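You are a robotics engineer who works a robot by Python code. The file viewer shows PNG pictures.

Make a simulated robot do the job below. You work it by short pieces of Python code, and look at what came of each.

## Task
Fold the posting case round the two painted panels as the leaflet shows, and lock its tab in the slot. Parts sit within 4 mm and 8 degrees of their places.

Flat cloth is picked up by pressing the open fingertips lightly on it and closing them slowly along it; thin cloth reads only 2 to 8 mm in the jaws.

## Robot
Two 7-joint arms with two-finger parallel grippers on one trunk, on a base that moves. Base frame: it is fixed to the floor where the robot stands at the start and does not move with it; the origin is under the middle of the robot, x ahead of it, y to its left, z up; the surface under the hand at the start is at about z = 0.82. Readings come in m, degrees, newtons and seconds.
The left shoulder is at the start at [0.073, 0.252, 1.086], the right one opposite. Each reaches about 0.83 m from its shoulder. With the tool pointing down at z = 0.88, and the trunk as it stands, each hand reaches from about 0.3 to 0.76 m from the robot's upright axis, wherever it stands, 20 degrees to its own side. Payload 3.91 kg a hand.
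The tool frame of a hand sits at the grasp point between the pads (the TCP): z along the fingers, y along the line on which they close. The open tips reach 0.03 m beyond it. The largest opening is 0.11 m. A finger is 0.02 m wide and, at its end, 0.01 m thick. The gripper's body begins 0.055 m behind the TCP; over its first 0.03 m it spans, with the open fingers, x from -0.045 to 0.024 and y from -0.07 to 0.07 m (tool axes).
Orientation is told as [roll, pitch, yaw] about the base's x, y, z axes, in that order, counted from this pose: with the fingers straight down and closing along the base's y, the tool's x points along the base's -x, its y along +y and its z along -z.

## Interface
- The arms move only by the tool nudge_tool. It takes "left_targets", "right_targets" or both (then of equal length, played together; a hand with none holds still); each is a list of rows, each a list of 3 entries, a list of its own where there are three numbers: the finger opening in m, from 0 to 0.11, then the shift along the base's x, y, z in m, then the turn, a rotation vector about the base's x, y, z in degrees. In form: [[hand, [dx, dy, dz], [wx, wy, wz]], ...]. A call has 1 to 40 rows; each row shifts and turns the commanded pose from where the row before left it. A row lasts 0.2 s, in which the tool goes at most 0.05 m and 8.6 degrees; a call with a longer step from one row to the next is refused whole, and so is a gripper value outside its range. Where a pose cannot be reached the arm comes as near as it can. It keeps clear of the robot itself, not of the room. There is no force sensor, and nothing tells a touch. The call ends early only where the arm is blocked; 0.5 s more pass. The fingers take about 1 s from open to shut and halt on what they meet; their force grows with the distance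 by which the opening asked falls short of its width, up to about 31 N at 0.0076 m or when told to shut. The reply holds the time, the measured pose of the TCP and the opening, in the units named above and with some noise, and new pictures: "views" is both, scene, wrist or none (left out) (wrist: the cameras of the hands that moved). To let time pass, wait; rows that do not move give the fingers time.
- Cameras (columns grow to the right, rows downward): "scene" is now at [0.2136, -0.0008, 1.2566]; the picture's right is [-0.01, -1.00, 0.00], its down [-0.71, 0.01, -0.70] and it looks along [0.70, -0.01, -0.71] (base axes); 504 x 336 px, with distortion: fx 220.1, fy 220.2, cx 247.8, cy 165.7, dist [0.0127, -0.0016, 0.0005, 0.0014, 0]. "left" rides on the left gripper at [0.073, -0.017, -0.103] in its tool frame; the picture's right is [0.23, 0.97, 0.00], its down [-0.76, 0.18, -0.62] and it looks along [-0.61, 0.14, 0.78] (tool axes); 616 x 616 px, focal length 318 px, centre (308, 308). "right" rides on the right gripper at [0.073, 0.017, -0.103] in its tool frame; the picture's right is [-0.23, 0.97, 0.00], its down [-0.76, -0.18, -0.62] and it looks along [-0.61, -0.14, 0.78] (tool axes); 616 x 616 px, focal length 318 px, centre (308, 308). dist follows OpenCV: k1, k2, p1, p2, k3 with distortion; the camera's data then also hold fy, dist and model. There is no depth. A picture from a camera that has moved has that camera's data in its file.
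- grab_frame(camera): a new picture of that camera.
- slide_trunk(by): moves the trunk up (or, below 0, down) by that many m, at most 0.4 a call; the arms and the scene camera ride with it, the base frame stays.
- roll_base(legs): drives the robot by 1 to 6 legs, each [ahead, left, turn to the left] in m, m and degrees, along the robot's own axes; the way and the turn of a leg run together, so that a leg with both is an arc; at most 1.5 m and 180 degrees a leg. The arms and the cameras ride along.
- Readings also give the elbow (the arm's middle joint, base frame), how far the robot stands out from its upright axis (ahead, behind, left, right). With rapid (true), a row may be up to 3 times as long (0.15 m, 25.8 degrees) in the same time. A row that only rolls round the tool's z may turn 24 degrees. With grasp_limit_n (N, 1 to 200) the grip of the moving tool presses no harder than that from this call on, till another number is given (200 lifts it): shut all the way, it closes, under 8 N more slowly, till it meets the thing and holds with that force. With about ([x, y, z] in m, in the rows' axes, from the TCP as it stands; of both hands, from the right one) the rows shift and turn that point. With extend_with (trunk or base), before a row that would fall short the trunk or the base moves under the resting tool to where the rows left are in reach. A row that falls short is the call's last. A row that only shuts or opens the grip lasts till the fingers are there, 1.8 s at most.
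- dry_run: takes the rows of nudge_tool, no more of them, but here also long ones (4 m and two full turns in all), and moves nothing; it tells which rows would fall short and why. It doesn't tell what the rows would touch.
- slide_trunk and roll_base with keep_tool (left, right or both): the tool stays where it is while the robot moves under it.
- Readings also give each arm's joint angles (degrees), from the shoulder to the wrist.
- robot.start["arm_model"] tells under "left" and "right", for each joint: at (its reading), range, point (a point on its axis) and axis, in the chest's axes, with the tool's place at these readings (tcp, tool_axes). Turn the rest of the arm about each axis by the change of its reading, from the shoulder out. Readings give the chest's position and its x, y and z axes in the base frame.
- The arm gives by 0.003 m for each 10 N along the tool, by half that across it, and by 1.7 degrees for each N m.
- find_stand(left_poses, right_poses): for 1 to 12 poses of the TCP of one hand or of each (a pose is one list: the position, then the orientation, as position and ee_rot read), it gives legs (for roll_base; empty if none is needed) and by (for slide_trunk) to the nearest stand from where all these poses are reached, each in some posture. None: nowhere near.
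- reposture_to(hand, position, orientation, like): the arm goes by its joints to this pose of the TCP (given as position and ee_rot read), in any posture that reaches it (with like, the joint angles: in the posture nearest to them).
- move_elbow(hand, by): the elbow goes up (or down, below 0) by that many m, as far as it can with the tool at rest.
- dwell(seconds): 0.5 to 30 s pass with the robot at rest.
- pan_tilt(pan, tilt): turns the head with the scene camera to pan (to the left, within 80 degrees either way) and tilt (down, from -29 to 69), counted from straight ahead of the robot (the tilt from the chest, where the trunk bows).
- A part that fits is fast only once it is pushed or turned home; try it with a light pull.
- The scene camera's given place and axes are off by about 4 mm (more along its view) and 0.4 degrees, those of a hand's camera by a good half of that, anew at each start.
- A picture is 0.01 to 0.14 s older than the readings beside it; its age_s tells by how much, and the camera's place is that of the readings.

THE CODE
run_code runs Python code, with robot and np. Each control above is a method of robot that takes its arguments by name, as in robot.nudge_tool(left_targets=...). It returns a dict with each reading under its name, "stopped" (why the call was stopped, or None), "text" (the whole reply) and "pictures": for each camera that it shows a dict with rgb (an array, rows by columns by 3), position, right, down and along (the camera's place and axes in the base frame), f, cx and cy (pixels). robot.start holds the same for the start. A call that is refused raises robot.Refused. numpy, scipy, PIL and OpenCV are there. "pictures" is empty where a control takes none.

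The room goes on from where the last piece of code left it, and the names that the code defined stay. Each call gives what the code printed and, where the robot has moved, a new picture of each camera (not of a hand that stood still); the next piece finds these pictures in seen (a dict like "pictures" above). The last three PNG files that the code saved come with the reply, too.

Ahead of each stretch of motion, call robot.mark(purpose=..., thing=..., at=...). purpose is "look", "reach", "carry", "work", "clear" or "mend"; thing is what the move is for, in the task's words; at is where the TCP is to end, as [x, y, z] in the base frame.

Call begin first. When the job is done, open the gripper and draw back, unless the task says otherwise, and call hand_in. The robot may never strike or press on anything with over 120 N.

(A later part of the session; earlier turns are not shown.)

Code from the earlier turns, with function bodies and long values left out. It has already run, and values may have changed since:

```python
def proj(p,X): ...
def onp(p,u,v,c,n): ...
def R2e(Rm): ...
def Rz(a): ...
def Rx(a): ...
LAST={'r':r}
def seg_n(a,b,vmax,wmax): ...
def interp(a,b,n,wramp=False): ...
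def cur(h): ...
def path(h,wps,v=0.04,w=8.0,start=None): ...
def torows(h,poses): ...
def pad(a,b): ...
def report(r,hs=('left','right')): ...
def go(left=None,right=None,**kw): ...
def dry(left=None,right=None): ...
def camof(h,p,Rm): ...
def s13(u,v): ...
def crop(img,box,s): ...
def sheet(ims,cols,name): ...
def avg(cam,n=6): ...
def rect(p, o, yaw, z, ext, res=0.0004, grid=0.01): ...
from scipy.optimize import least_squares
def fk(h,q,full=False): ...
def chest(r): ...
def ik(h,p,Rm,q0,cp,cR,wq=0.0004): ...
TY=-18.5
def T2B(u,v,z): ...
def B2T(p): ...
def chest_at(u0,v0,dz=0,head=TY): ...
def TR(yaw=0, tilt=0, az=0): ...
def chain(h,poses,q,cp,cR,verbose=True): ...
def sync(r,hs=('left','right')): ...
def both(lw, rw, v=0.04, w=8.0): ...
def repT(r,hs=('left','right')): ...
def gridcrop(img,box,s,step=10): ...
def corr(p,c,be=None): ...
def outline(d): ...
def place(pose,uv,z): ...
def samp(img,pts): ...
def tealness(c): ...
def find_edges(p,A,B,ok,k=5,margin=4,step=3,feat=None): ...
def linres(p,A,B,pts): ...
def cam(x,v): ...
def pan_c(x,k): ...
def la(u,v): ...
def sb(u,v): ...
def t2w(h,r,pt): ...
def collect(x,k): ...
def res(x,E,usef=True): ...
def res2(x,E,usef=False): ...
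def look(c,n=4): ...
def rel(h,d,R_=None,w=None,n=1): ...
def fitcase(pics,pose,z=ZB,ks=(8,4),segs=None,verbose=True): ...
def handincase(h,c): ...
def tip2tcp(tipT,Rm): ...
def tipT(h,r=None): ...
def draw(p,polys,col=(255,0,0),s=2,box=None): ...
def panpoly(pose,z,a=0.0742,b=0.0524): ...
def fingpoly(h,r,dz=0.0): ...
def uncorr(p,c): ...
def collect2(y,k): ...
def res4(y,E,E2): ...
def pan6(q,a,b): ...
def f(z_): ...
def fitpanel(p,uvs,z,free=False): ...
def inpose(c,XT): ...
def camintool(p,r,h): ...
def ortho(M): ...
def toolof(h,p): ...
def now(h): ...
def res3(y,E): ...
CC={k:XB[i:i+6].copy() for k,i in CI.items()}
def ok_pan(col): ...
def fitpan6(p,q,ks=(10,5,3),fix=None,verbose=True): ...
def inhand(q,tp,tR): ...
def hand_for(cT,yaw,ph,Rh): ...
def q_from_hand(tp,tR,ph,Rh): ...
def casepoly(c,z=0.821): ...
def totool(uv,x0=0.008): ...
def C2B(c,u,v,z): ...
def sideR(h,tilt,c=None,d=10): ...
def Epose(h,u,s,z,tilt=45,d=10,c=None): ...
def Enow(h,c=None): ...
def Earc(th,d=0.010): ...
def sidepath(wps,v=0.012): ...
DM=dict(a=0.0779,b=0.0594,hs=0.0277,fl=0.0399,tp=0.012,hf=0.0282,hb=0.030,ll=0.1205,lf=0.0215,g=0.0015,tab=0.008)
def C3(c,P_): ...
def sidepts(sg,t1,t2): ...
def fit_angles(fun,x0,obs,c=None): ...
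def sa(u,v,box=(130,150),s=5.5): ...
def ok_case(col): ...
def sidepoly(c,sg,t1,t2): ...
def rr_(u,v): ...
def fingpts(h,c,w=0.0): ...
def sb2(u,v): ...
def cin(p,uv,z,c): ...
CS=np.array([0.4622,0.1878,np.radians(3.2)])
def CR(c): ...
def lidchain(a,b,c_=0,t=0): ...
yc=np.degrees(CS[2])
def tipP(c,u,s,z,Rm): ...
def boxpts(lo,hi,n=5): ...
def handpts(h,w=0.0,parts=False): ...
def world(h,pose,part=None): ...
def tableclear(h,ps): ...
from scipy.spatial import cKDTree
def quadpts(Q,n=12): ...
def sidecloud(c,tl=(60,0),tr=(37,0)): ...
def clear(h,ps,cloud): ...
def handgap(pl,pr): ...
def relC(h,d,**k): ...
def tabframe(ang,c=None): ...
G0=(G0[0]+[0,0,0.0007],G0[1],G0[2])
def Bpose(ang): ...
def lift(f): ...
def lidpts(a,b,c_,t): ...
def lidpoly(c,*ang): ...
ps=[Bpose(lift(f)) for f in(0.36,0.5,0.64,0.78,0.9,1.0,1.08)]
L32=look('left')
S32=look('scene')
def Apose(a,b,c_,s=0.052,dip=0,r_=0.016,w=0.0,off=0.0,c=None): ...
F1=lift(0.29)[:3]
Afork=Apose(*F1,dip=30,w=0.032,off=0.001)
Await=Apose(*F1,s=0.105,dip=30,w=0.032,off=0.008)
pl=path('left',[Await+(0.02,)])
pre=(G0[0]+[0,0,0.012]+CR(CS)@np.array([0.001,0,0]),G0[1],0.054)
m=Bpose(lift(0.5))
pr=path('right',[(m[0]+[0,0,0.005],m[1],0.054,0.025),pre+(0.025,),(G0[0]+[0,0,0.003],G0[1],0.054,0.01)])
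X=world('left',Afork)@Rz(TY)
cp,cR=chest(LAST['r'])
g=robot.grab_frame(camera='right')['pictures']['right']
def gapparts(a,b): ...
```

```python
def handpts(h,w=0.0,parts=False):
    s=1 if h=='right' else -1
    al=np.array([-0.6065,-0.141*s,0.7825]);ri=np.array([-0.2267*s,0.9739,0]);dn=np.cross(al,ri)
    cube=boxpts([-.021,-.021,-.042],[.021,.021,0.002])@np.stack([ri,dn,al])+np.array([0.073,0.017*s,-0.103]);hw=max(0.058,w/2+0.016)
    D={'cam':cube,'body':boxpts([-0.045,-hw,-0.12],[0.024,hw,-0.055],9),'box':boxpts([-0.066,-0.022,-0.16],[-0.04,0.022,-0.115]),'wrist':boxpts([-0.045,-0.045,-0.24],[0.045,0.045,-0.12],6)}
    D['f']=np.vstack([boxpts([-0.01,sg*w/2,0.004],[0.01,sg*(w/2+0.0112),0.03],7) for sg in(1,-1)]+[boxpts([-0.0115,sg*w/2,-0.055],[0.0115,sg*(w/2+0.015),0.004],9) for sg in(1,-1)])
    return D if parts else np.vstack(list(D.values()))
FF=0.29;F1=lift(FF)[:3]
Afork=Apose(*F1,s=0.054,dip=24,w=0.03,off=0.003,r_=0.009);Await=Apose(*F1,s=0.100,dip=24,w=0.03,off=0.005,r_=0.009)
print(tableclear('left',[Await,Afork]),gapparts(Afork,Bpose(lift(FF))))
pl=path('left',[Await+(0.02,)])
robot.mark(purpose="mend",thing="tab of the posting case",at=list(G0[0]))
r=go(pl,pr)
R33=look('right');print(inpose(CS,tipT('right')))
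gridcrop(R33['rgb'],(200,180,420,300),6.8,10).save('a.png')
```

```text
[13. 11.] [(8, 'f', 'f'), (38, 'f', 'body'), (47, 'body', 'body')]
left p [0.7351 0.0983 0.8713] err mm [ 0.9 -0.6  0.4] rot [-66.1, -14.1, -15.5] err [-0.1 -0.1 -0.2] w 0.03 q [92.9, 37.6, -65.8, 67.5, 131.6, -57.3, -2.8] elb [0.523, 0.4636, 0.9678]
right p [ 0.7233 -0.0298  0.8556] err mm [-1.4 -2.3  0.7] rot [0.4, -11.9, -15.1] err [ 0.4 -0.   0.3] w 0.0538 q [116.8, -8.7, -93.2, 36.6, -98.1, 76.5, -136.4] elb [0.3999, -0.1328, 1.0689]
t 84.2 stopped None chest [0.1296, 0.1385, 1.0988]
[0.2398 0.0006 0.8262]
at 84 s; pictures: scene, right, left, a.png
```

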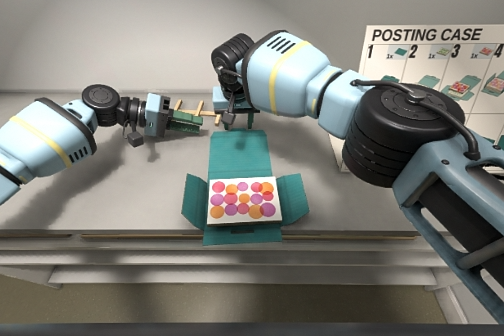

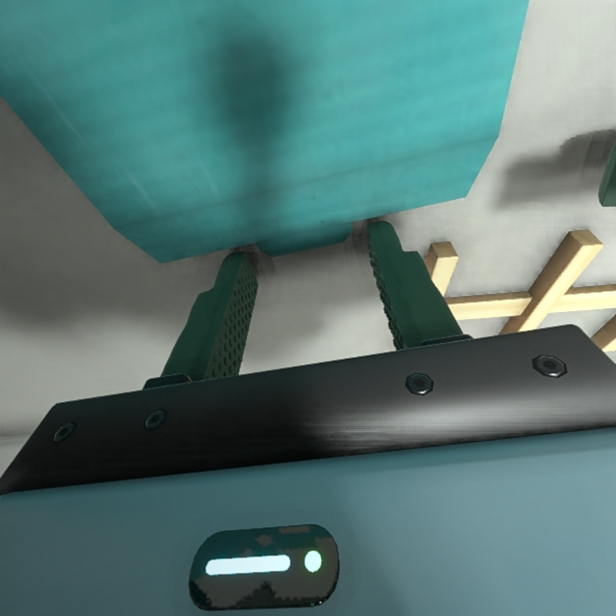

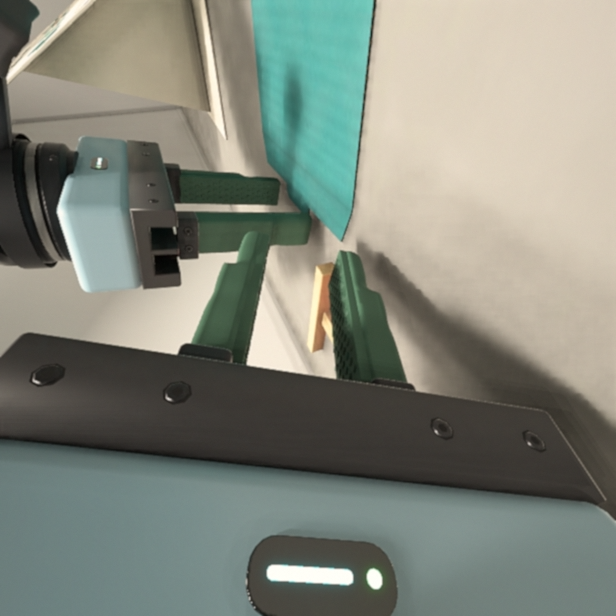

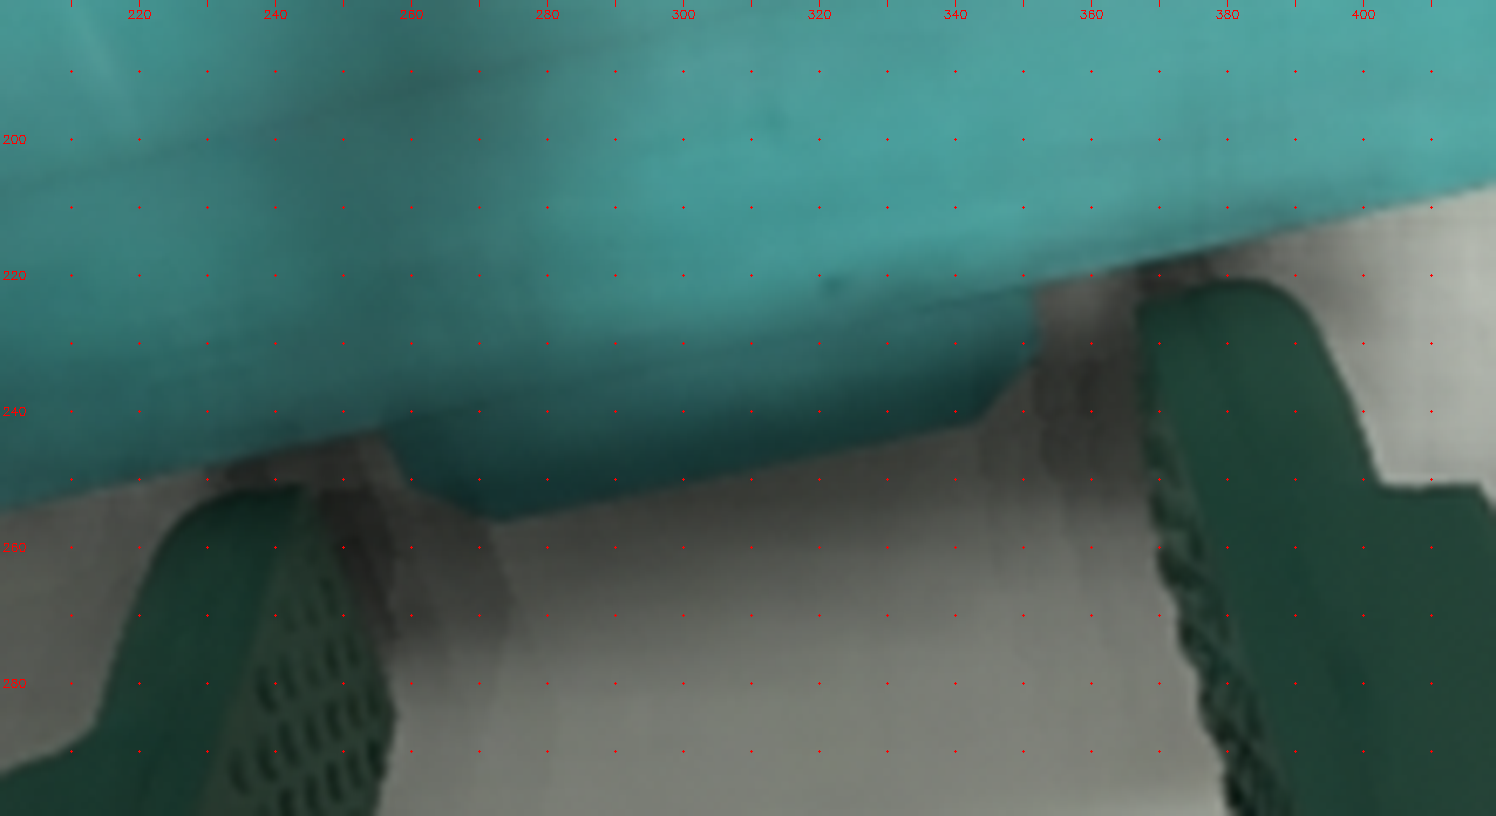

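```python
r=go(right=relC('right',[-0.0002,0.0003,-0.0042],n=1))
r=go(right=relC('right',[0,0,0],w=0.036),grasp_limit_n=9)
if r['right_width']>0.042:
    G0=cur('right');G0=(G0[0]+[0,0,0.0009],G0[1],G0[2])
    r=go(right=[Bpose(lift(f)) for f in(0.02,0.06,0.12,0.18,0.24,FF)])
L34=look('left');R34=look('right')
draw(L34,lidpoly(CS,*lift(FF)),s=3.6,box=(130,60,480,360)).save('a.png')
```

```text
right p [ 0.7229 -0.029   0.8522] err mm [-1.6 -1.9  1.5] rot [0.2, -11.9, -15.4] err [ 0.2  0.  -0.1] w 0.0538 q [116.4, -8.8, -93.4, 36.6, -98.4, 76.1, -136.2] elb [0.3997, -0.1327, 1.0614]
t 84.6 stopped None chest [0.1296, 0.1386, 1.0988]
right p [ 0.723  -0.0289  0.8522] err mm [-1.5 -1.8  1.5] rot [0.2, -11.9, -15.4] err [ 0.2  0.  -0.1] w 0.0431 q [116.4, -8.8, -93.4, 36.6, -98.4, 76.1, -136.2] elb [0.3997, -0.1327, 1.0614]
t 85.8 stopped None chest [0.1296, 0.1387, 1.0988]
right p [ 0.713  -0.0259  0.889 ] err mm [-0.5 -1.8  1.2] rot [0.3, -25.7, -15.4] err [0.3 0.1 0. ] w 0.0431 q [121.4, 1.8, -97.2, 63.8, -109.0, 71.0, -116.2] elb [0.3915, -0.1922, 1.0929]
t 87.5 stopped None chest [0.1296, 0.1386, 1.0988]
at 88 s; pictures: scene, right, a.png
```

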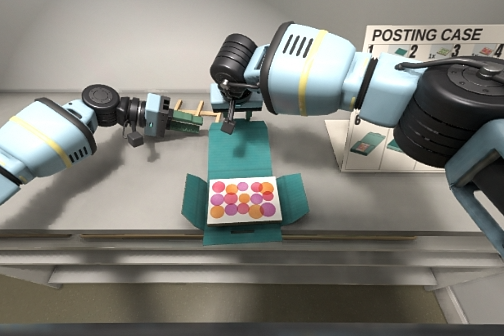

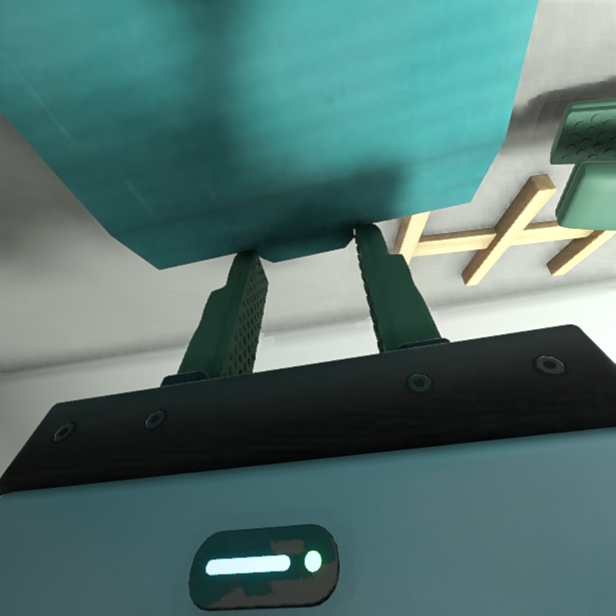

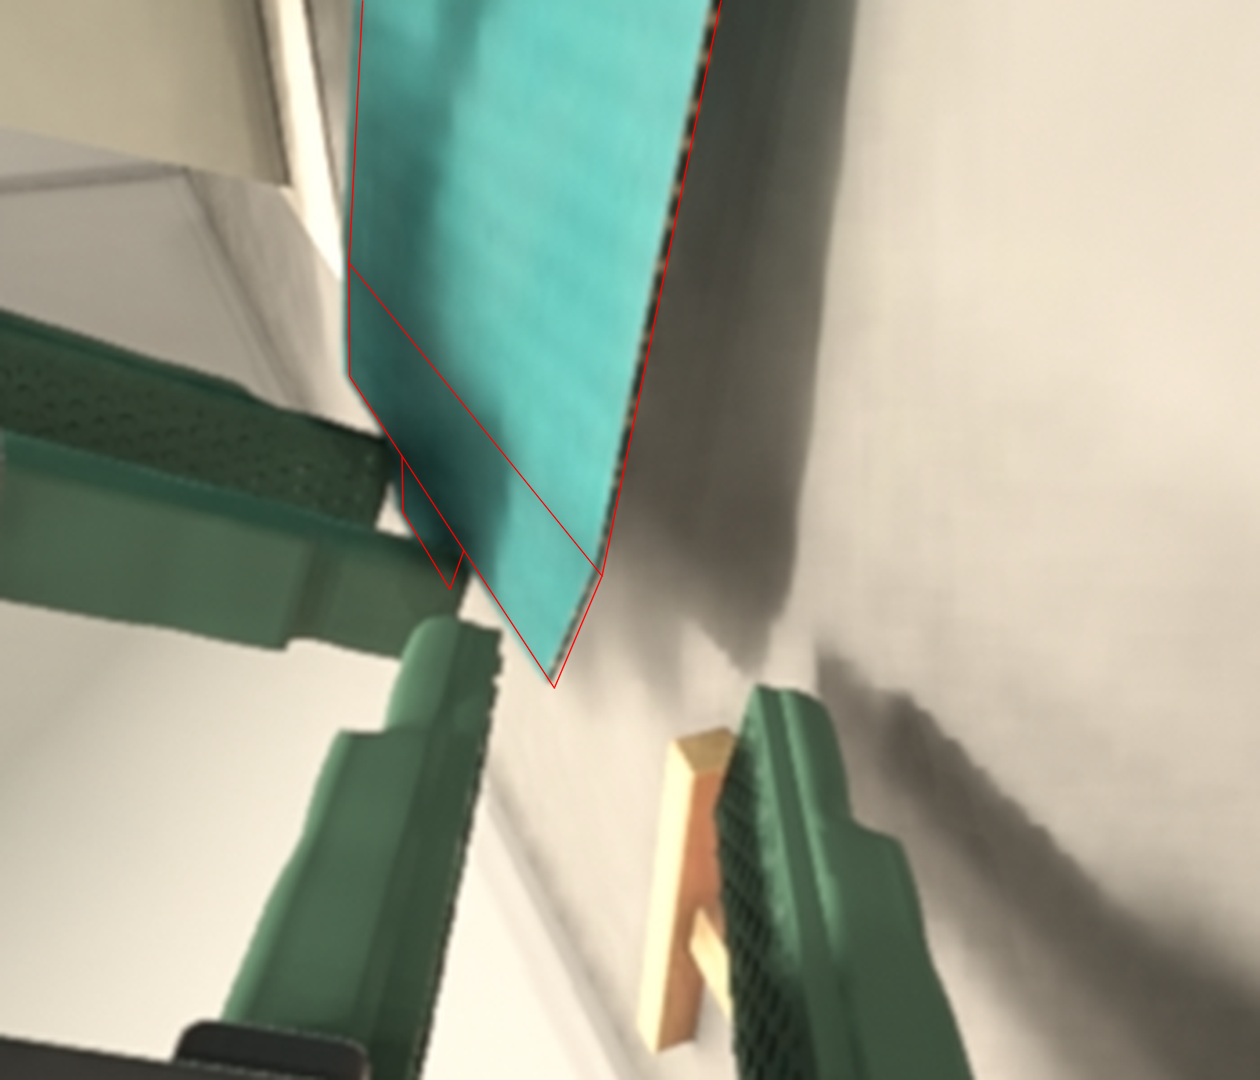

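```python
robot.mark(purpose="reach",thing="lid of the posting case",at=list(Afork[0]))
r=go(left=path('left',[Afork+(0.012,)]))
robot.mark(purpose="clear",thing="tab of the posting case",at=list(tipP(CS,0.15,-0.10,1.0,TR(yc,8,yc))))
a=cur('right');Rv=TR(yc,8,yc)
pr=[(a[0],a[1],0.050)]+path('right',[(a[0]+CR(CS)@np.array([0.002,-0.003,0.02]),None,0.050,0.011),(tipP(CS,0.21,-0.05,0.94,TR(yc,18,yc)),TR(yc,18,yc),0.02),(tipP(CS,0.16,-0.11,1.01,Rv),Rv,0.0)])
print(handgap([cur('left')],pr));r=go(right=pr,grasp_limit_n=200)
L35=look('left');S35=look('scene')
draw(L35,lidpoly(CS,*lift(0.26)),s=3.6,box=(130,60,480,360)).save('a.png')
```

```text
left p [0.722  0.0536 0.87  ] err mm [-0.5 -0.8  1.1] rot [-66.1, -14.1, -15.5] err [-0.1 -0.1 -0.2] w 0.03 q [94.5, 33.6, -68.9, 68.0, 130.6, -52.6, -0.3] elb [0.5307, 0.4388, 0.9701]
t 88.8 stopped None chest [0.1297, 0.1386, 1.0985]
[  2.   6.  10.  41.  65.  92. 132. 164. 197.]
right p [ 0.6167 -0.1176  1.0406] err mm [-2.5 -1.8  0.9] rot [0.2, -8.1, -15.3] err [ 0.2 -0.1  0. ] w 0.0001 q [134.0, 18.9, -86.4, 75.6, -86.0, 95.9, -125.9] elb [0.3421, -0.2819, 1.1659]
t 91.4 stopped None chest [0.1299, 0.1387, 1.0985]
at 91 s; pictures: scene, right, left, a.png
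```

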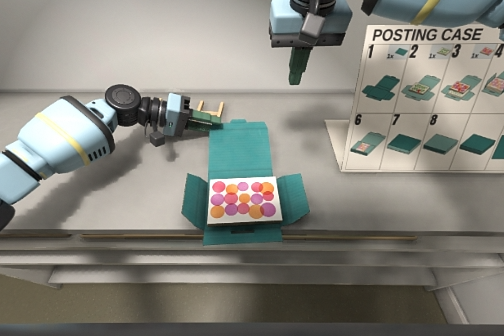

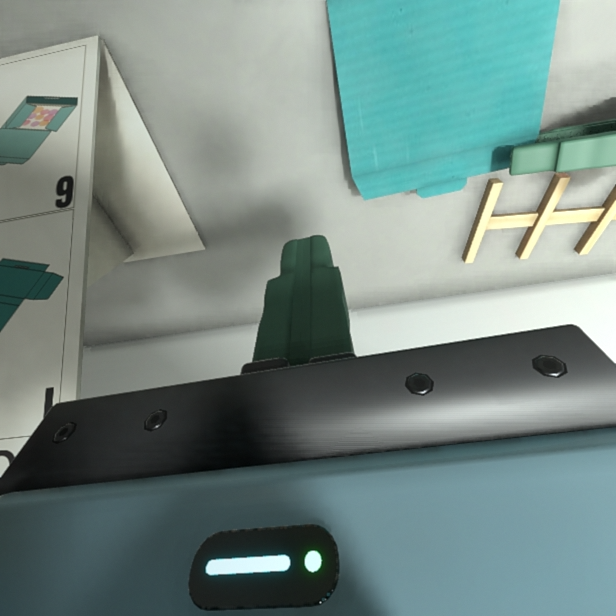

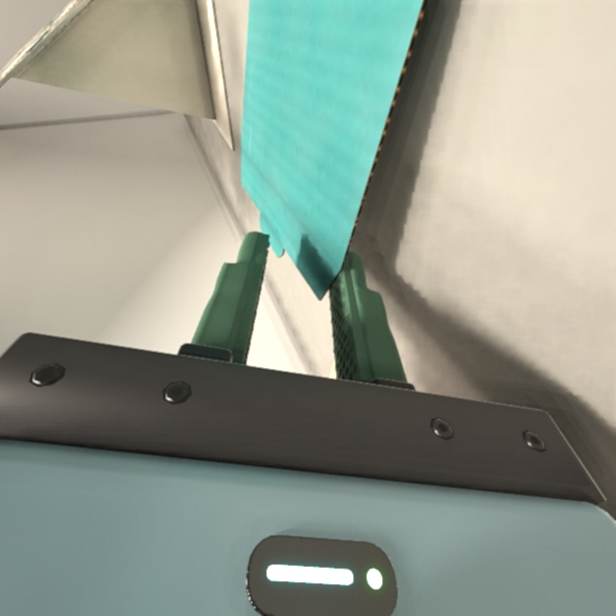

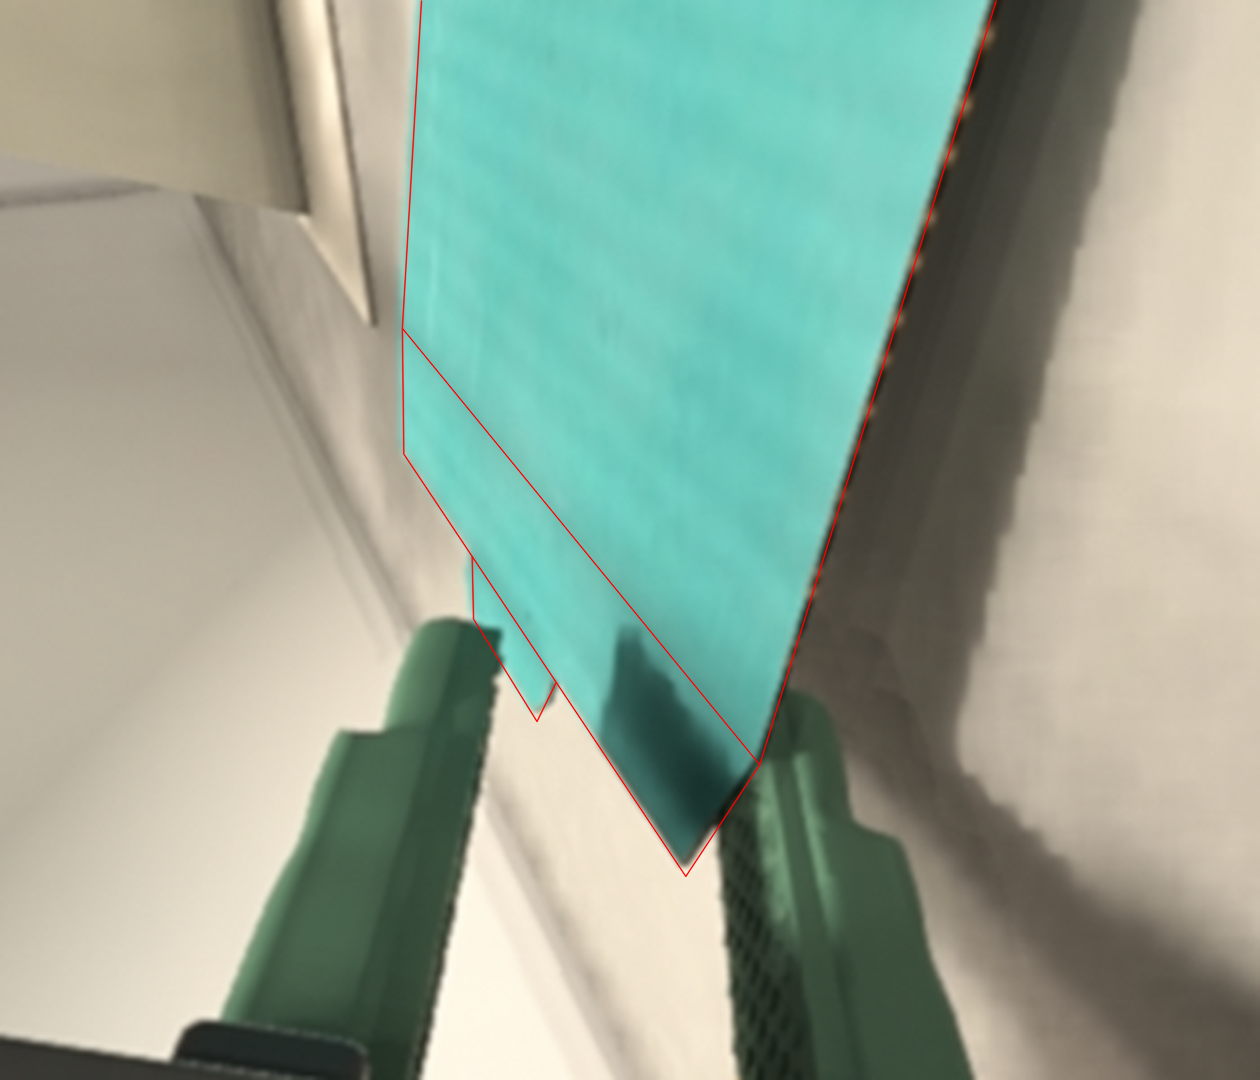

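```python
def Afree(f,dip,r_,w,dc=0.0196):
    # the lid's side edge (s=0.0779) stays dc from the tip on the lower pad
    ang=lift(f)[:3];ang=(ang[0],ang[1],ang[2]*0.5);d=np.radians(dip)
    s_=0.0779-dc*np.cos(d)-(w/2)*np.sin(d);off=-0.00075-dc*np.sin(d)+(w/2)*np.cos(d)
    return Apose(*ang,s=s_,dip=dip,r_=r_,w=w,off=off)
print(B2T(Afree(0.26,24,0.009,0.03)[0]),B2T(cur('left')[0]))
ps=[Afree(f,dip,r_,0.03) for f,dip,r_ in[(0.32,24,0.009),(0.42,23,0.0095),(0.55,20,0.0105),(0.70,16,0.012),(0.85,12,0.013),(1.0,8,0.014),(1.14,5,0.015),(1.27,2,0.0155),(1.38,0,0.016)]]
print(tableclear('left',ps),clear('left',ps,sidecloud(CS)),handgap(ps,[cur('right')]));dry(left=ps)
robot.mark(purpose="work",thing="lid of the posting case",at=list(Afree(1.9,0,0.016,0.03)[0]))
r=go(left=ps)
L36=look('left');S36=look('scene');R36=look('right')
ang=(33.8,29,1.7,0)
draw(L36,lidpoly(CS,*ang),s=3,box=(130,0,480,360)).save('a.png')
draw(S36,[p for i,p in enumerate(casepoly(CS)) if i in[0,1,9,10]]+lidpoly(CS,*ang),s=7,box=(150,75,330,255)).save('b.png')
```

```text
[0.6687 0.2808 0.8675] [0.6679 0.2808 0.8689]
[17. 27. 36. 46. 55. 49. 45. 41. 40.] [80. 77. 75. 73. 72. 72. 72. 72. 72.] [193. 185. 176. 167. 162. 159. 158. 156. 153.]
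every row is in reach
left p [0.6504 0.0804 0.9649] err mm [ 0.9 -1.1  0.4] rot [-90.1, -64.8, -15.2] err [-0.1 -0.3  0. ] w 0.03 q [78.1, 38.7, -45.3, 87.9, 138.8, -54.9, -50.7] elb [0.4927, 0.486, 0.9188]
t 93.7 stopped None chest [0.1298, 0.1376, 1.0979]
at 94 s; pictures: scene, left, a.png, b.png
```

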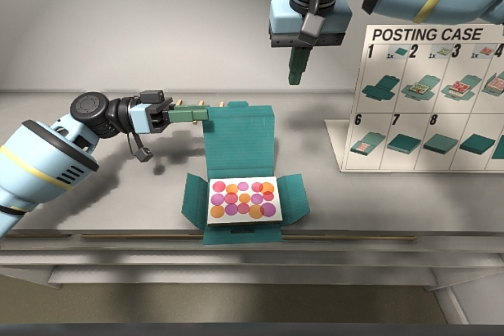

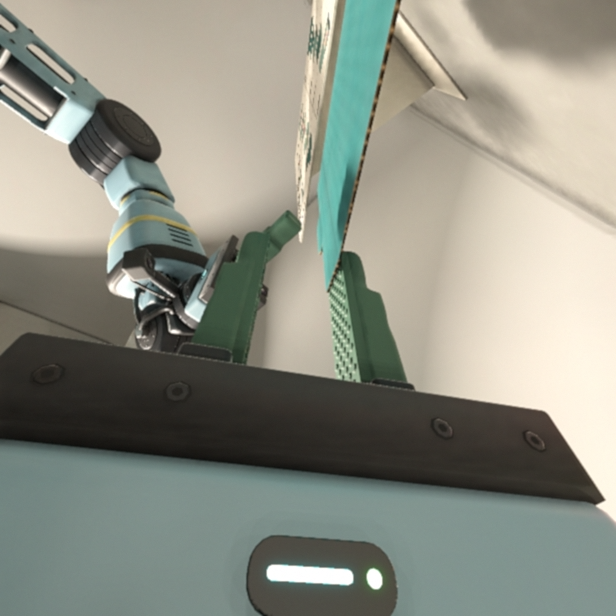

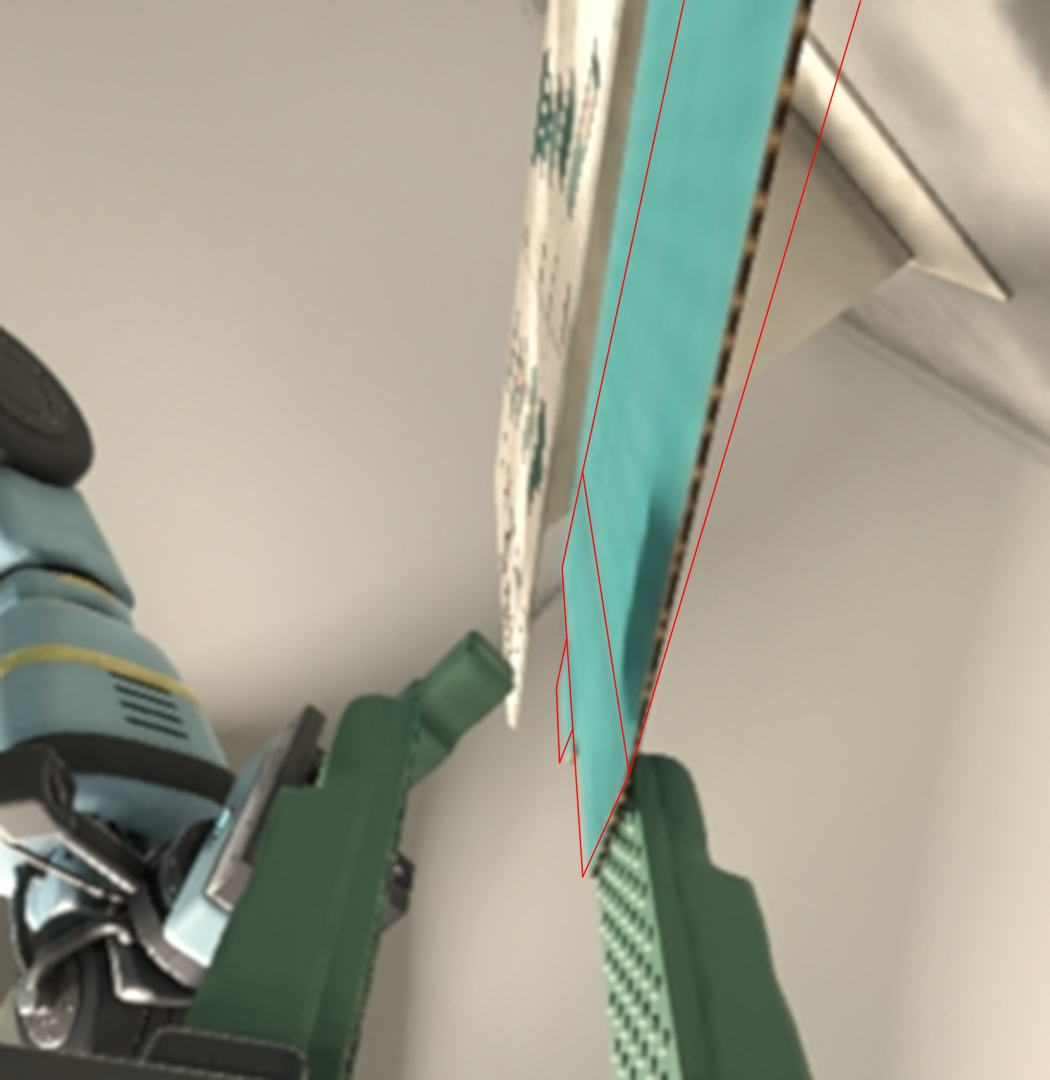

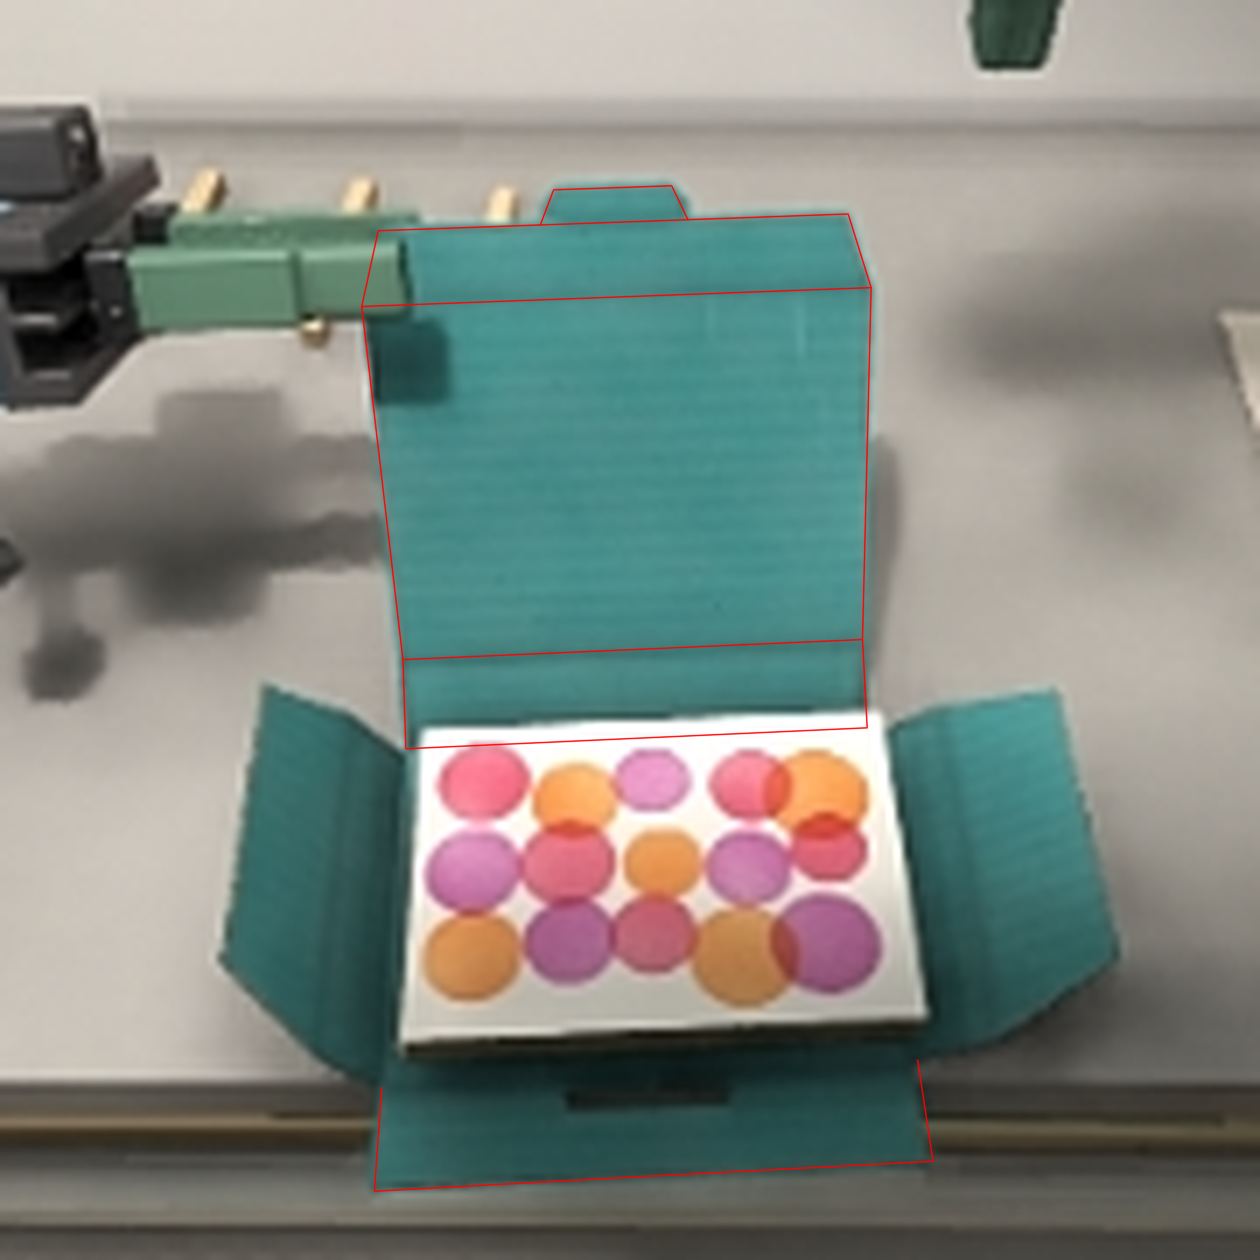

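```python
def sc(u,v,box,s): return (box[0]+(u+.5)/s-.5,box[1]+(v+.5)/s-.5)
def fitlid(x0,pobs_,lobs,c=None,prior=(0.02,0.02,0.02,0.02),free_u=False):
    c=CS if c is None else c;x0=np.array(list(x0)+[0.],float)
    def f(x):
        Q=C3(c,lidpts(*x[:4])+[x[4]/1000,0,0]);o=[(x-x0)*np.r_[prior,0.3 if free_u else 100]]
        for p,i,uv in pobs_: o.append(proj(p,Q[i])[0]-uv)
        for p,i,j,uv in lobs:
            m=proj(p,[Q[i]*0.6+Q[j]*0.4,Q[j]]);t=m[1]-m[0];t/=np.linalg.norm(t);o.append([(np.array(uv)-m[1])@np.array([-t[1],t[0]])])
        return np.concatenate(o)
    s=least_squares(f,x0);print('lid',s.x.round(1),s.fun[5:].round(1));return s.x[:4]
bx=(130,0)
an=fitlid((34,29,2,0),[(L36,3,sc(596,877,bx,3)),(S36,8,sc(851,211,(150,75),7)),(S36,7,sc(873,287,(150,75),7))],[(L36,1,2,sc(806,2,bx,3)),(L36,1,2,sc(720,380,bx,3)),(L36,1,2,sc(640,740,bx,3)),(L36,6,7,sc(648,2,bx,3)),(L36,6,7,sc(590,380,bx,3))])
tp,tR=now('left');P_=lidchain(*an);g_=np.radians(sum(an[:3]));e=np.array([np.cos(g_),np.sin(g_)])
for t_ in (inpose(CS,B2T(tp+0.03*tR[:,2])),inpose(CS,tipT('left'))):
    d=t_[[0,2]]-P_[2];print('r',d@e,'off',d@np.array([-e[1],e[0]]),'s',t_[1])
```

```text
lid [48.6 10.7 -0.4  0.  -0. ] [-0.6  5.1 -0.6 -1.1 -0.3 -1.2 -0.5 -0.4 -0.9  2.6  2.2]
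r 0.012074426112537322 off 0.014082001650581995 s 0.05760556103589465
r 0.012824751872603025 off 0.015006842192473762 s 0.057466980933342265
at 94 s; pictures: none, as the robot has not moved
```

```python
def intool(h,p,uv,axis,val):
    tp,tR=now(h);return tR.T@(onp(p,*uv,tp+tR[:,axis]*val,tR[:,axis])-tp)*1000
print('flap end corner in tool',intool('left',L36,sc(596,877,bx,3),2,0.0173))
print('pad corner',intool('left',L36,sc(637,755,bx,3),2,0.0297))
a=cur('left')
robot.mark(purpose="work",thing="lid of the posting case",at=list(Apose(60,30,0,s=0.0576,r_=0.015)[0]))
A1=Apose(51,13.5,0,s=0.0576,r_=0.0135,w=0.0)
print(B2T(a[0]),B2T(A1[0]),R2e(a[1]),R2e(A1[1]))
```

```text
flap end corner in tool [-6.0752 14.55   17.3   ]
pad corner [ 8.9337 17.4937 29.7   ]
[0.5901 0.2834 0.9645] [0.5926 0.2828 0.9644] [-90.    -64.515 -15.3  ] [-90.  -64.5 -15.3]
at 94 s; pictures: none, as the robot has not moved
```

```python
DM['ll']=0.1168
AK=dict(s=0.0576,r_=0.017,w=0.0)
A1=Apose(51,13.5,0,**AK);print(B2T(A1[0]),B2T(cur('left')[0]))
r=go(left=[(A1[0],A1[1],0.008),(A1[0],A1[1],0.0)])
ps=[Apose(*an_,**AK) for an_ in[(54,17,0),(58,20,0),(62,23,0),(65,25,0),(68,27,0)]]
r=go(left=ps)
L37=look('left');S37=look('scene');R37=look('right')
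ang=(68,27,0,0)
draw(L37,lidpoly(CS,*ang),s=3,box=(130,0,480,360)).save('a.png')
draw(S37,[p for i,p in enumerate(casepoly(CS)) if i in[0,1,9,10]]+lidpoly(CS,*ang),s=7,box=(150,75,330,255)).save('b.png')
draw(R37,lidpoly(CS,*ang),s=3,box=(280,0,616,340)).save('c.png')
```

```text
[0.593  0.2828 0.9651] [0.5901 0.2834 0.9645]
left p [0.6526 0.0801 0.9644] err mm [ 0.5  0.  -0.7] rot [-90.1, -64.7, -15.3] err [-0.1 -0.2 -0.1] w 0.0004 q [78.4, 38.3, -45.3, 87.1, 138.7, -55.4, -50.8] elb [0.4907, 0.4847, 0.9224]
t 94.4 stopped None chest [0.1298, 0.1376, 1.0979]
left p [0.5782 0.0992 0.9832] err mm [ 0.3 -1.2  1.1] rot [91.7, -84.8, 163.3] err [-0.2 -0.2  0.3] w 0.0004 q [67.8, 44.6, -37.7, 108.1, 131.7, -47.6, -70.8] elb [0.4557, 0.5299, 0.9049]
t 95.8 stopped None chest [0.1295, 0.1377, 1.0976]
at 96 s; pictures: scene, left, a.png, b.png, c.png
```

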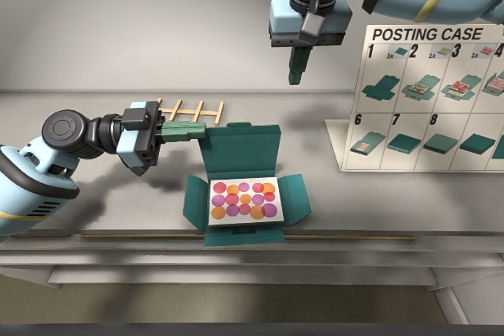

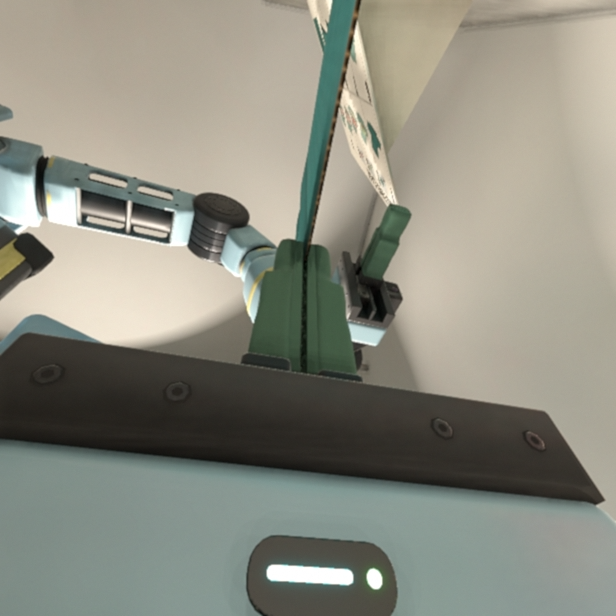

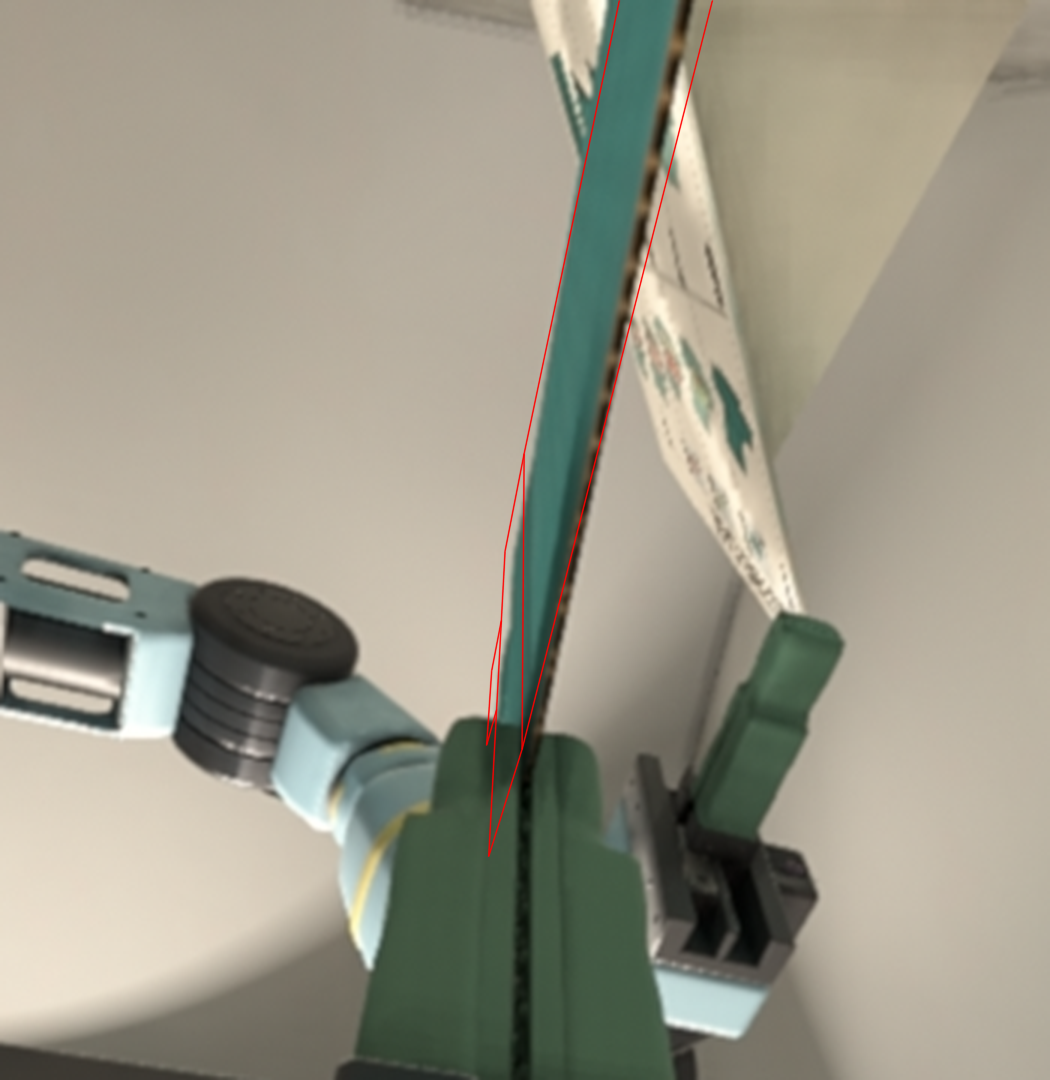

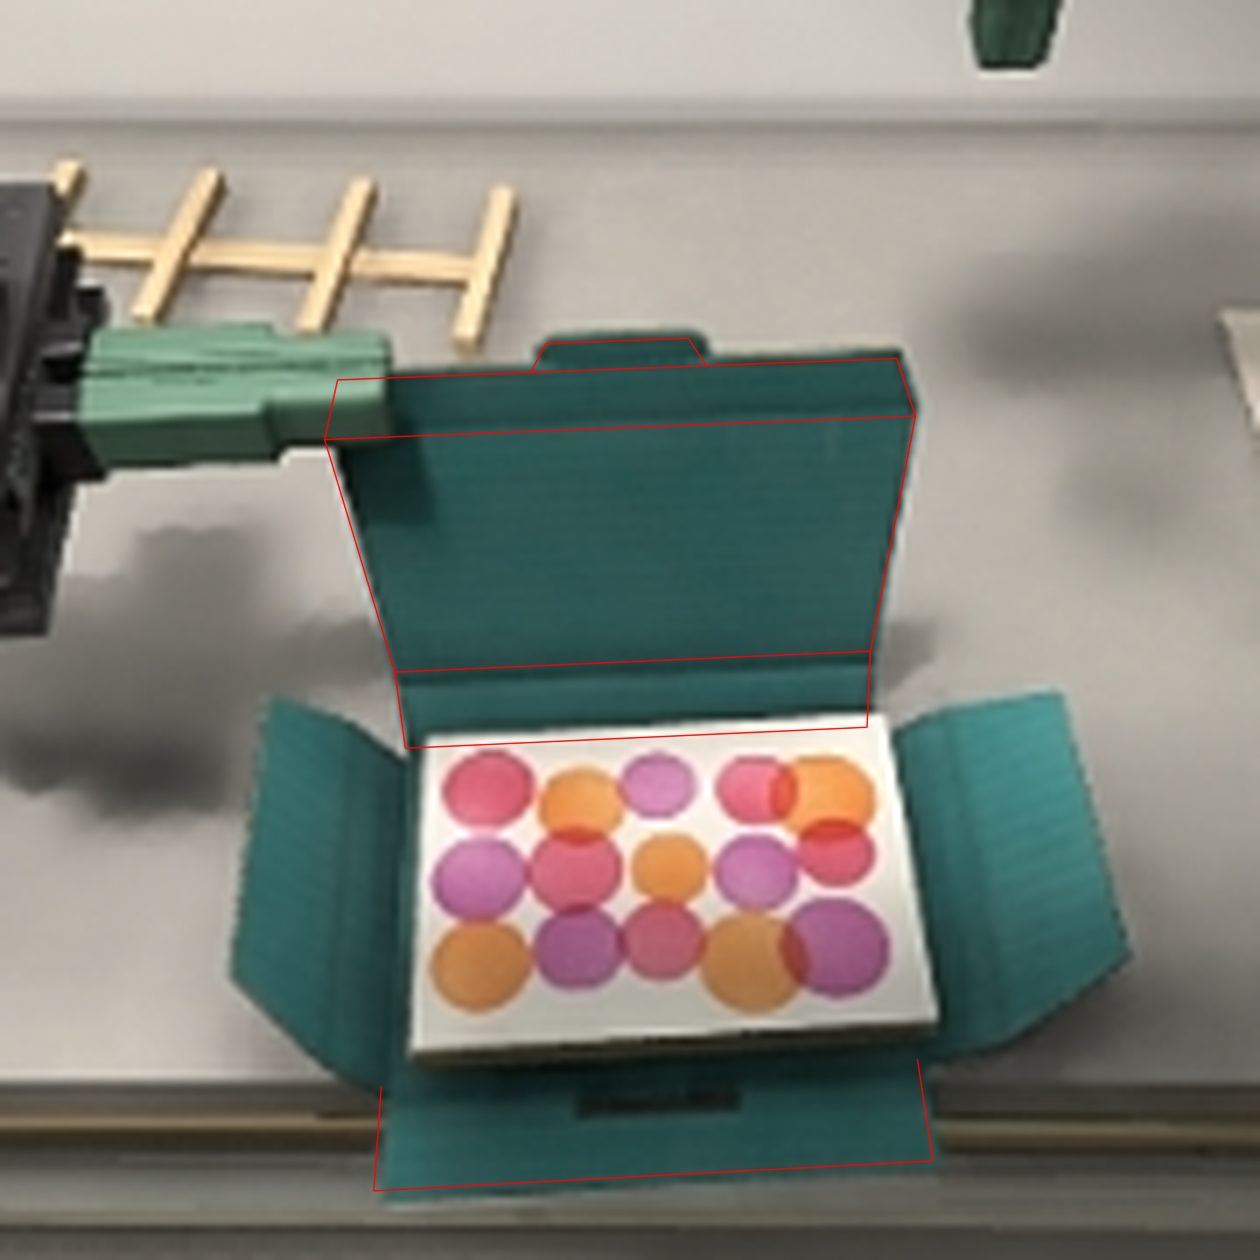

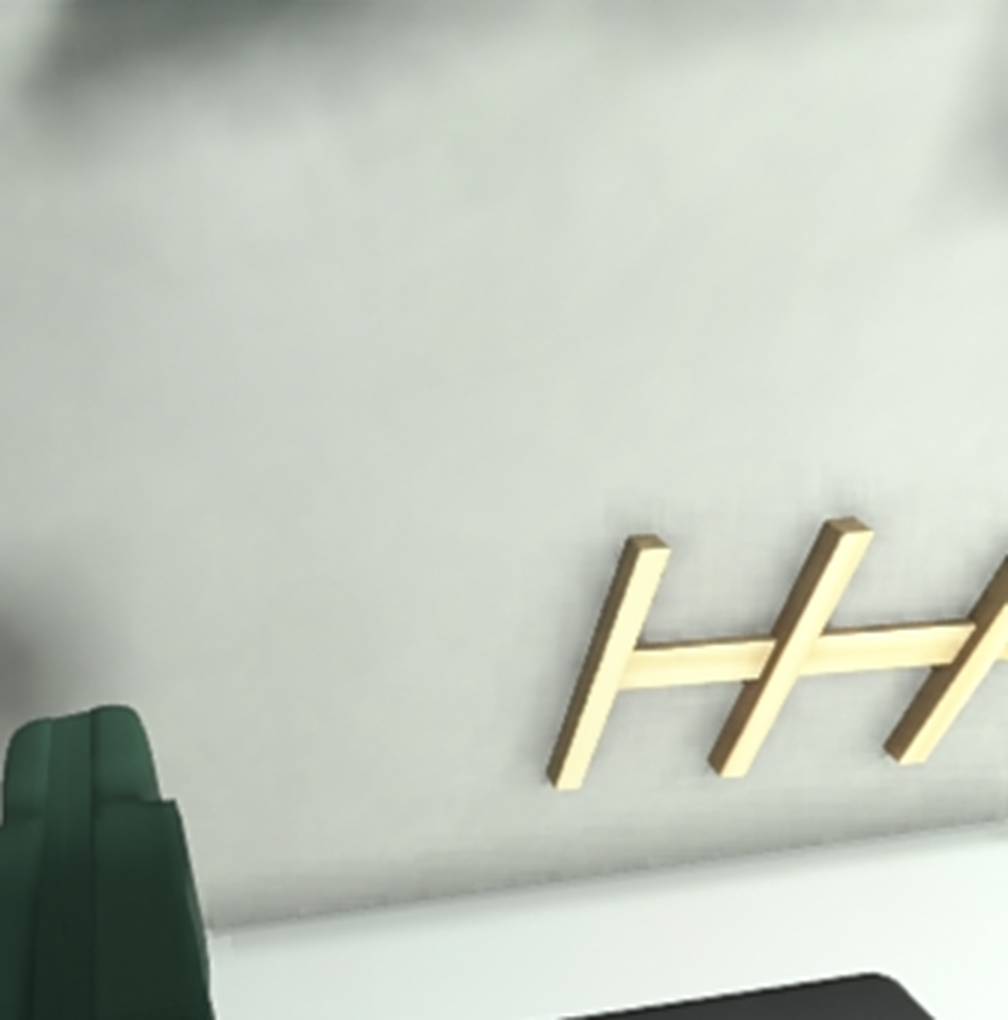

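```python
def flapframe():
    tp,tR=now('left');r=LAST['r'];tp=(tp+np.array(r['left_position']))/2
    o=tp+tR@np.array([-0.0053,0,0.03+0.0576]);e=-tR[:,0];s_=-tR[:,2];n_=np.cross(e,s_)
    if n_@(Rz(TY)@np.array([-1.,0,0]))<0:n_=-n_
    return o,n_,s_,e
FO,Fn,Fs,Fe=flapframe();print(B2T(FO),B2T(Fn),B2T(Fs),B2T(Fe))
RB=np.stack([Fn,Fs,-Fe],1);print(np.linalg.det(RB),R2e(RB))
BB=np.zeros(3)
def Btip(n_,e_,s_=0.0): return (FO+n_*Fn+e_*Fe+s_*Fs-0.03*RB[:,2]-BB,RB,0.0)
robot.mark(purpose="reach",thing="tab of the posting case",at=list(Btip(-0.016,0.008)[0]))
ps=path('right',[Btip(-0.028,0.022,-0.02)+(0.03,),Btip(-0.019,0.010)+(0.012,)])
print(handgap([cur('left')],ps))
r=go(right=ps)
R38=look('right');L38=look('left');S38=look('scene')
def tabpoly(tau):
    t=np.radians(tau);d=np.cos(t)*Fe+np.sin(t)*Fn
    return [np.array([FO-0.0703*Fs,FO+0.0703*Fs]),np.array([FO+s_*Fs+l*d for s_,l in[(-.0221,0),(-.0221,.005),(-.0175,.0101),(.0175,.0101),(.0221,.005),(.0221,0)]]),np.array([FO-0.0779*Fs-0.0225*Fe,FO+0.0779*Fs-0.0225*Fe])]
draw(R38,tabpoly(0),s=3.6,box=(110,90,530,340)).save('a.png')
draw(L38,tabpoly(0),s=7,box=(230,150,380,290)).save('b.png')
```

```text
[0.5225 0.1907 0.988 ] [-0.9942 -0.0619 -0.0884] [-0.0618  0.9981 -0.0038] [-0.0885 -0.0016  0.9961]
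1.0 [ -0.2214  -5.0724 -14.9397]
[137. 121.  94.  70.  62.  54.  47.]
right p [0.5697 0.0088 1.0305] err mm [-1.2 -2.4  0.9] rot [-0.2, -5.0, -14.9] err [0.  0.1 0. ] w 0.0001 q [134.9, 8.5, -86.2, 83.1, -81.4, 96.1, -108.1] elb [0.367, -0.2259, 1.1716]
t 97.8 stopped None chest [0.1297, 0.1376, 1.0976]
at 98 s; pictures: scene, right, a.png, b.png
```

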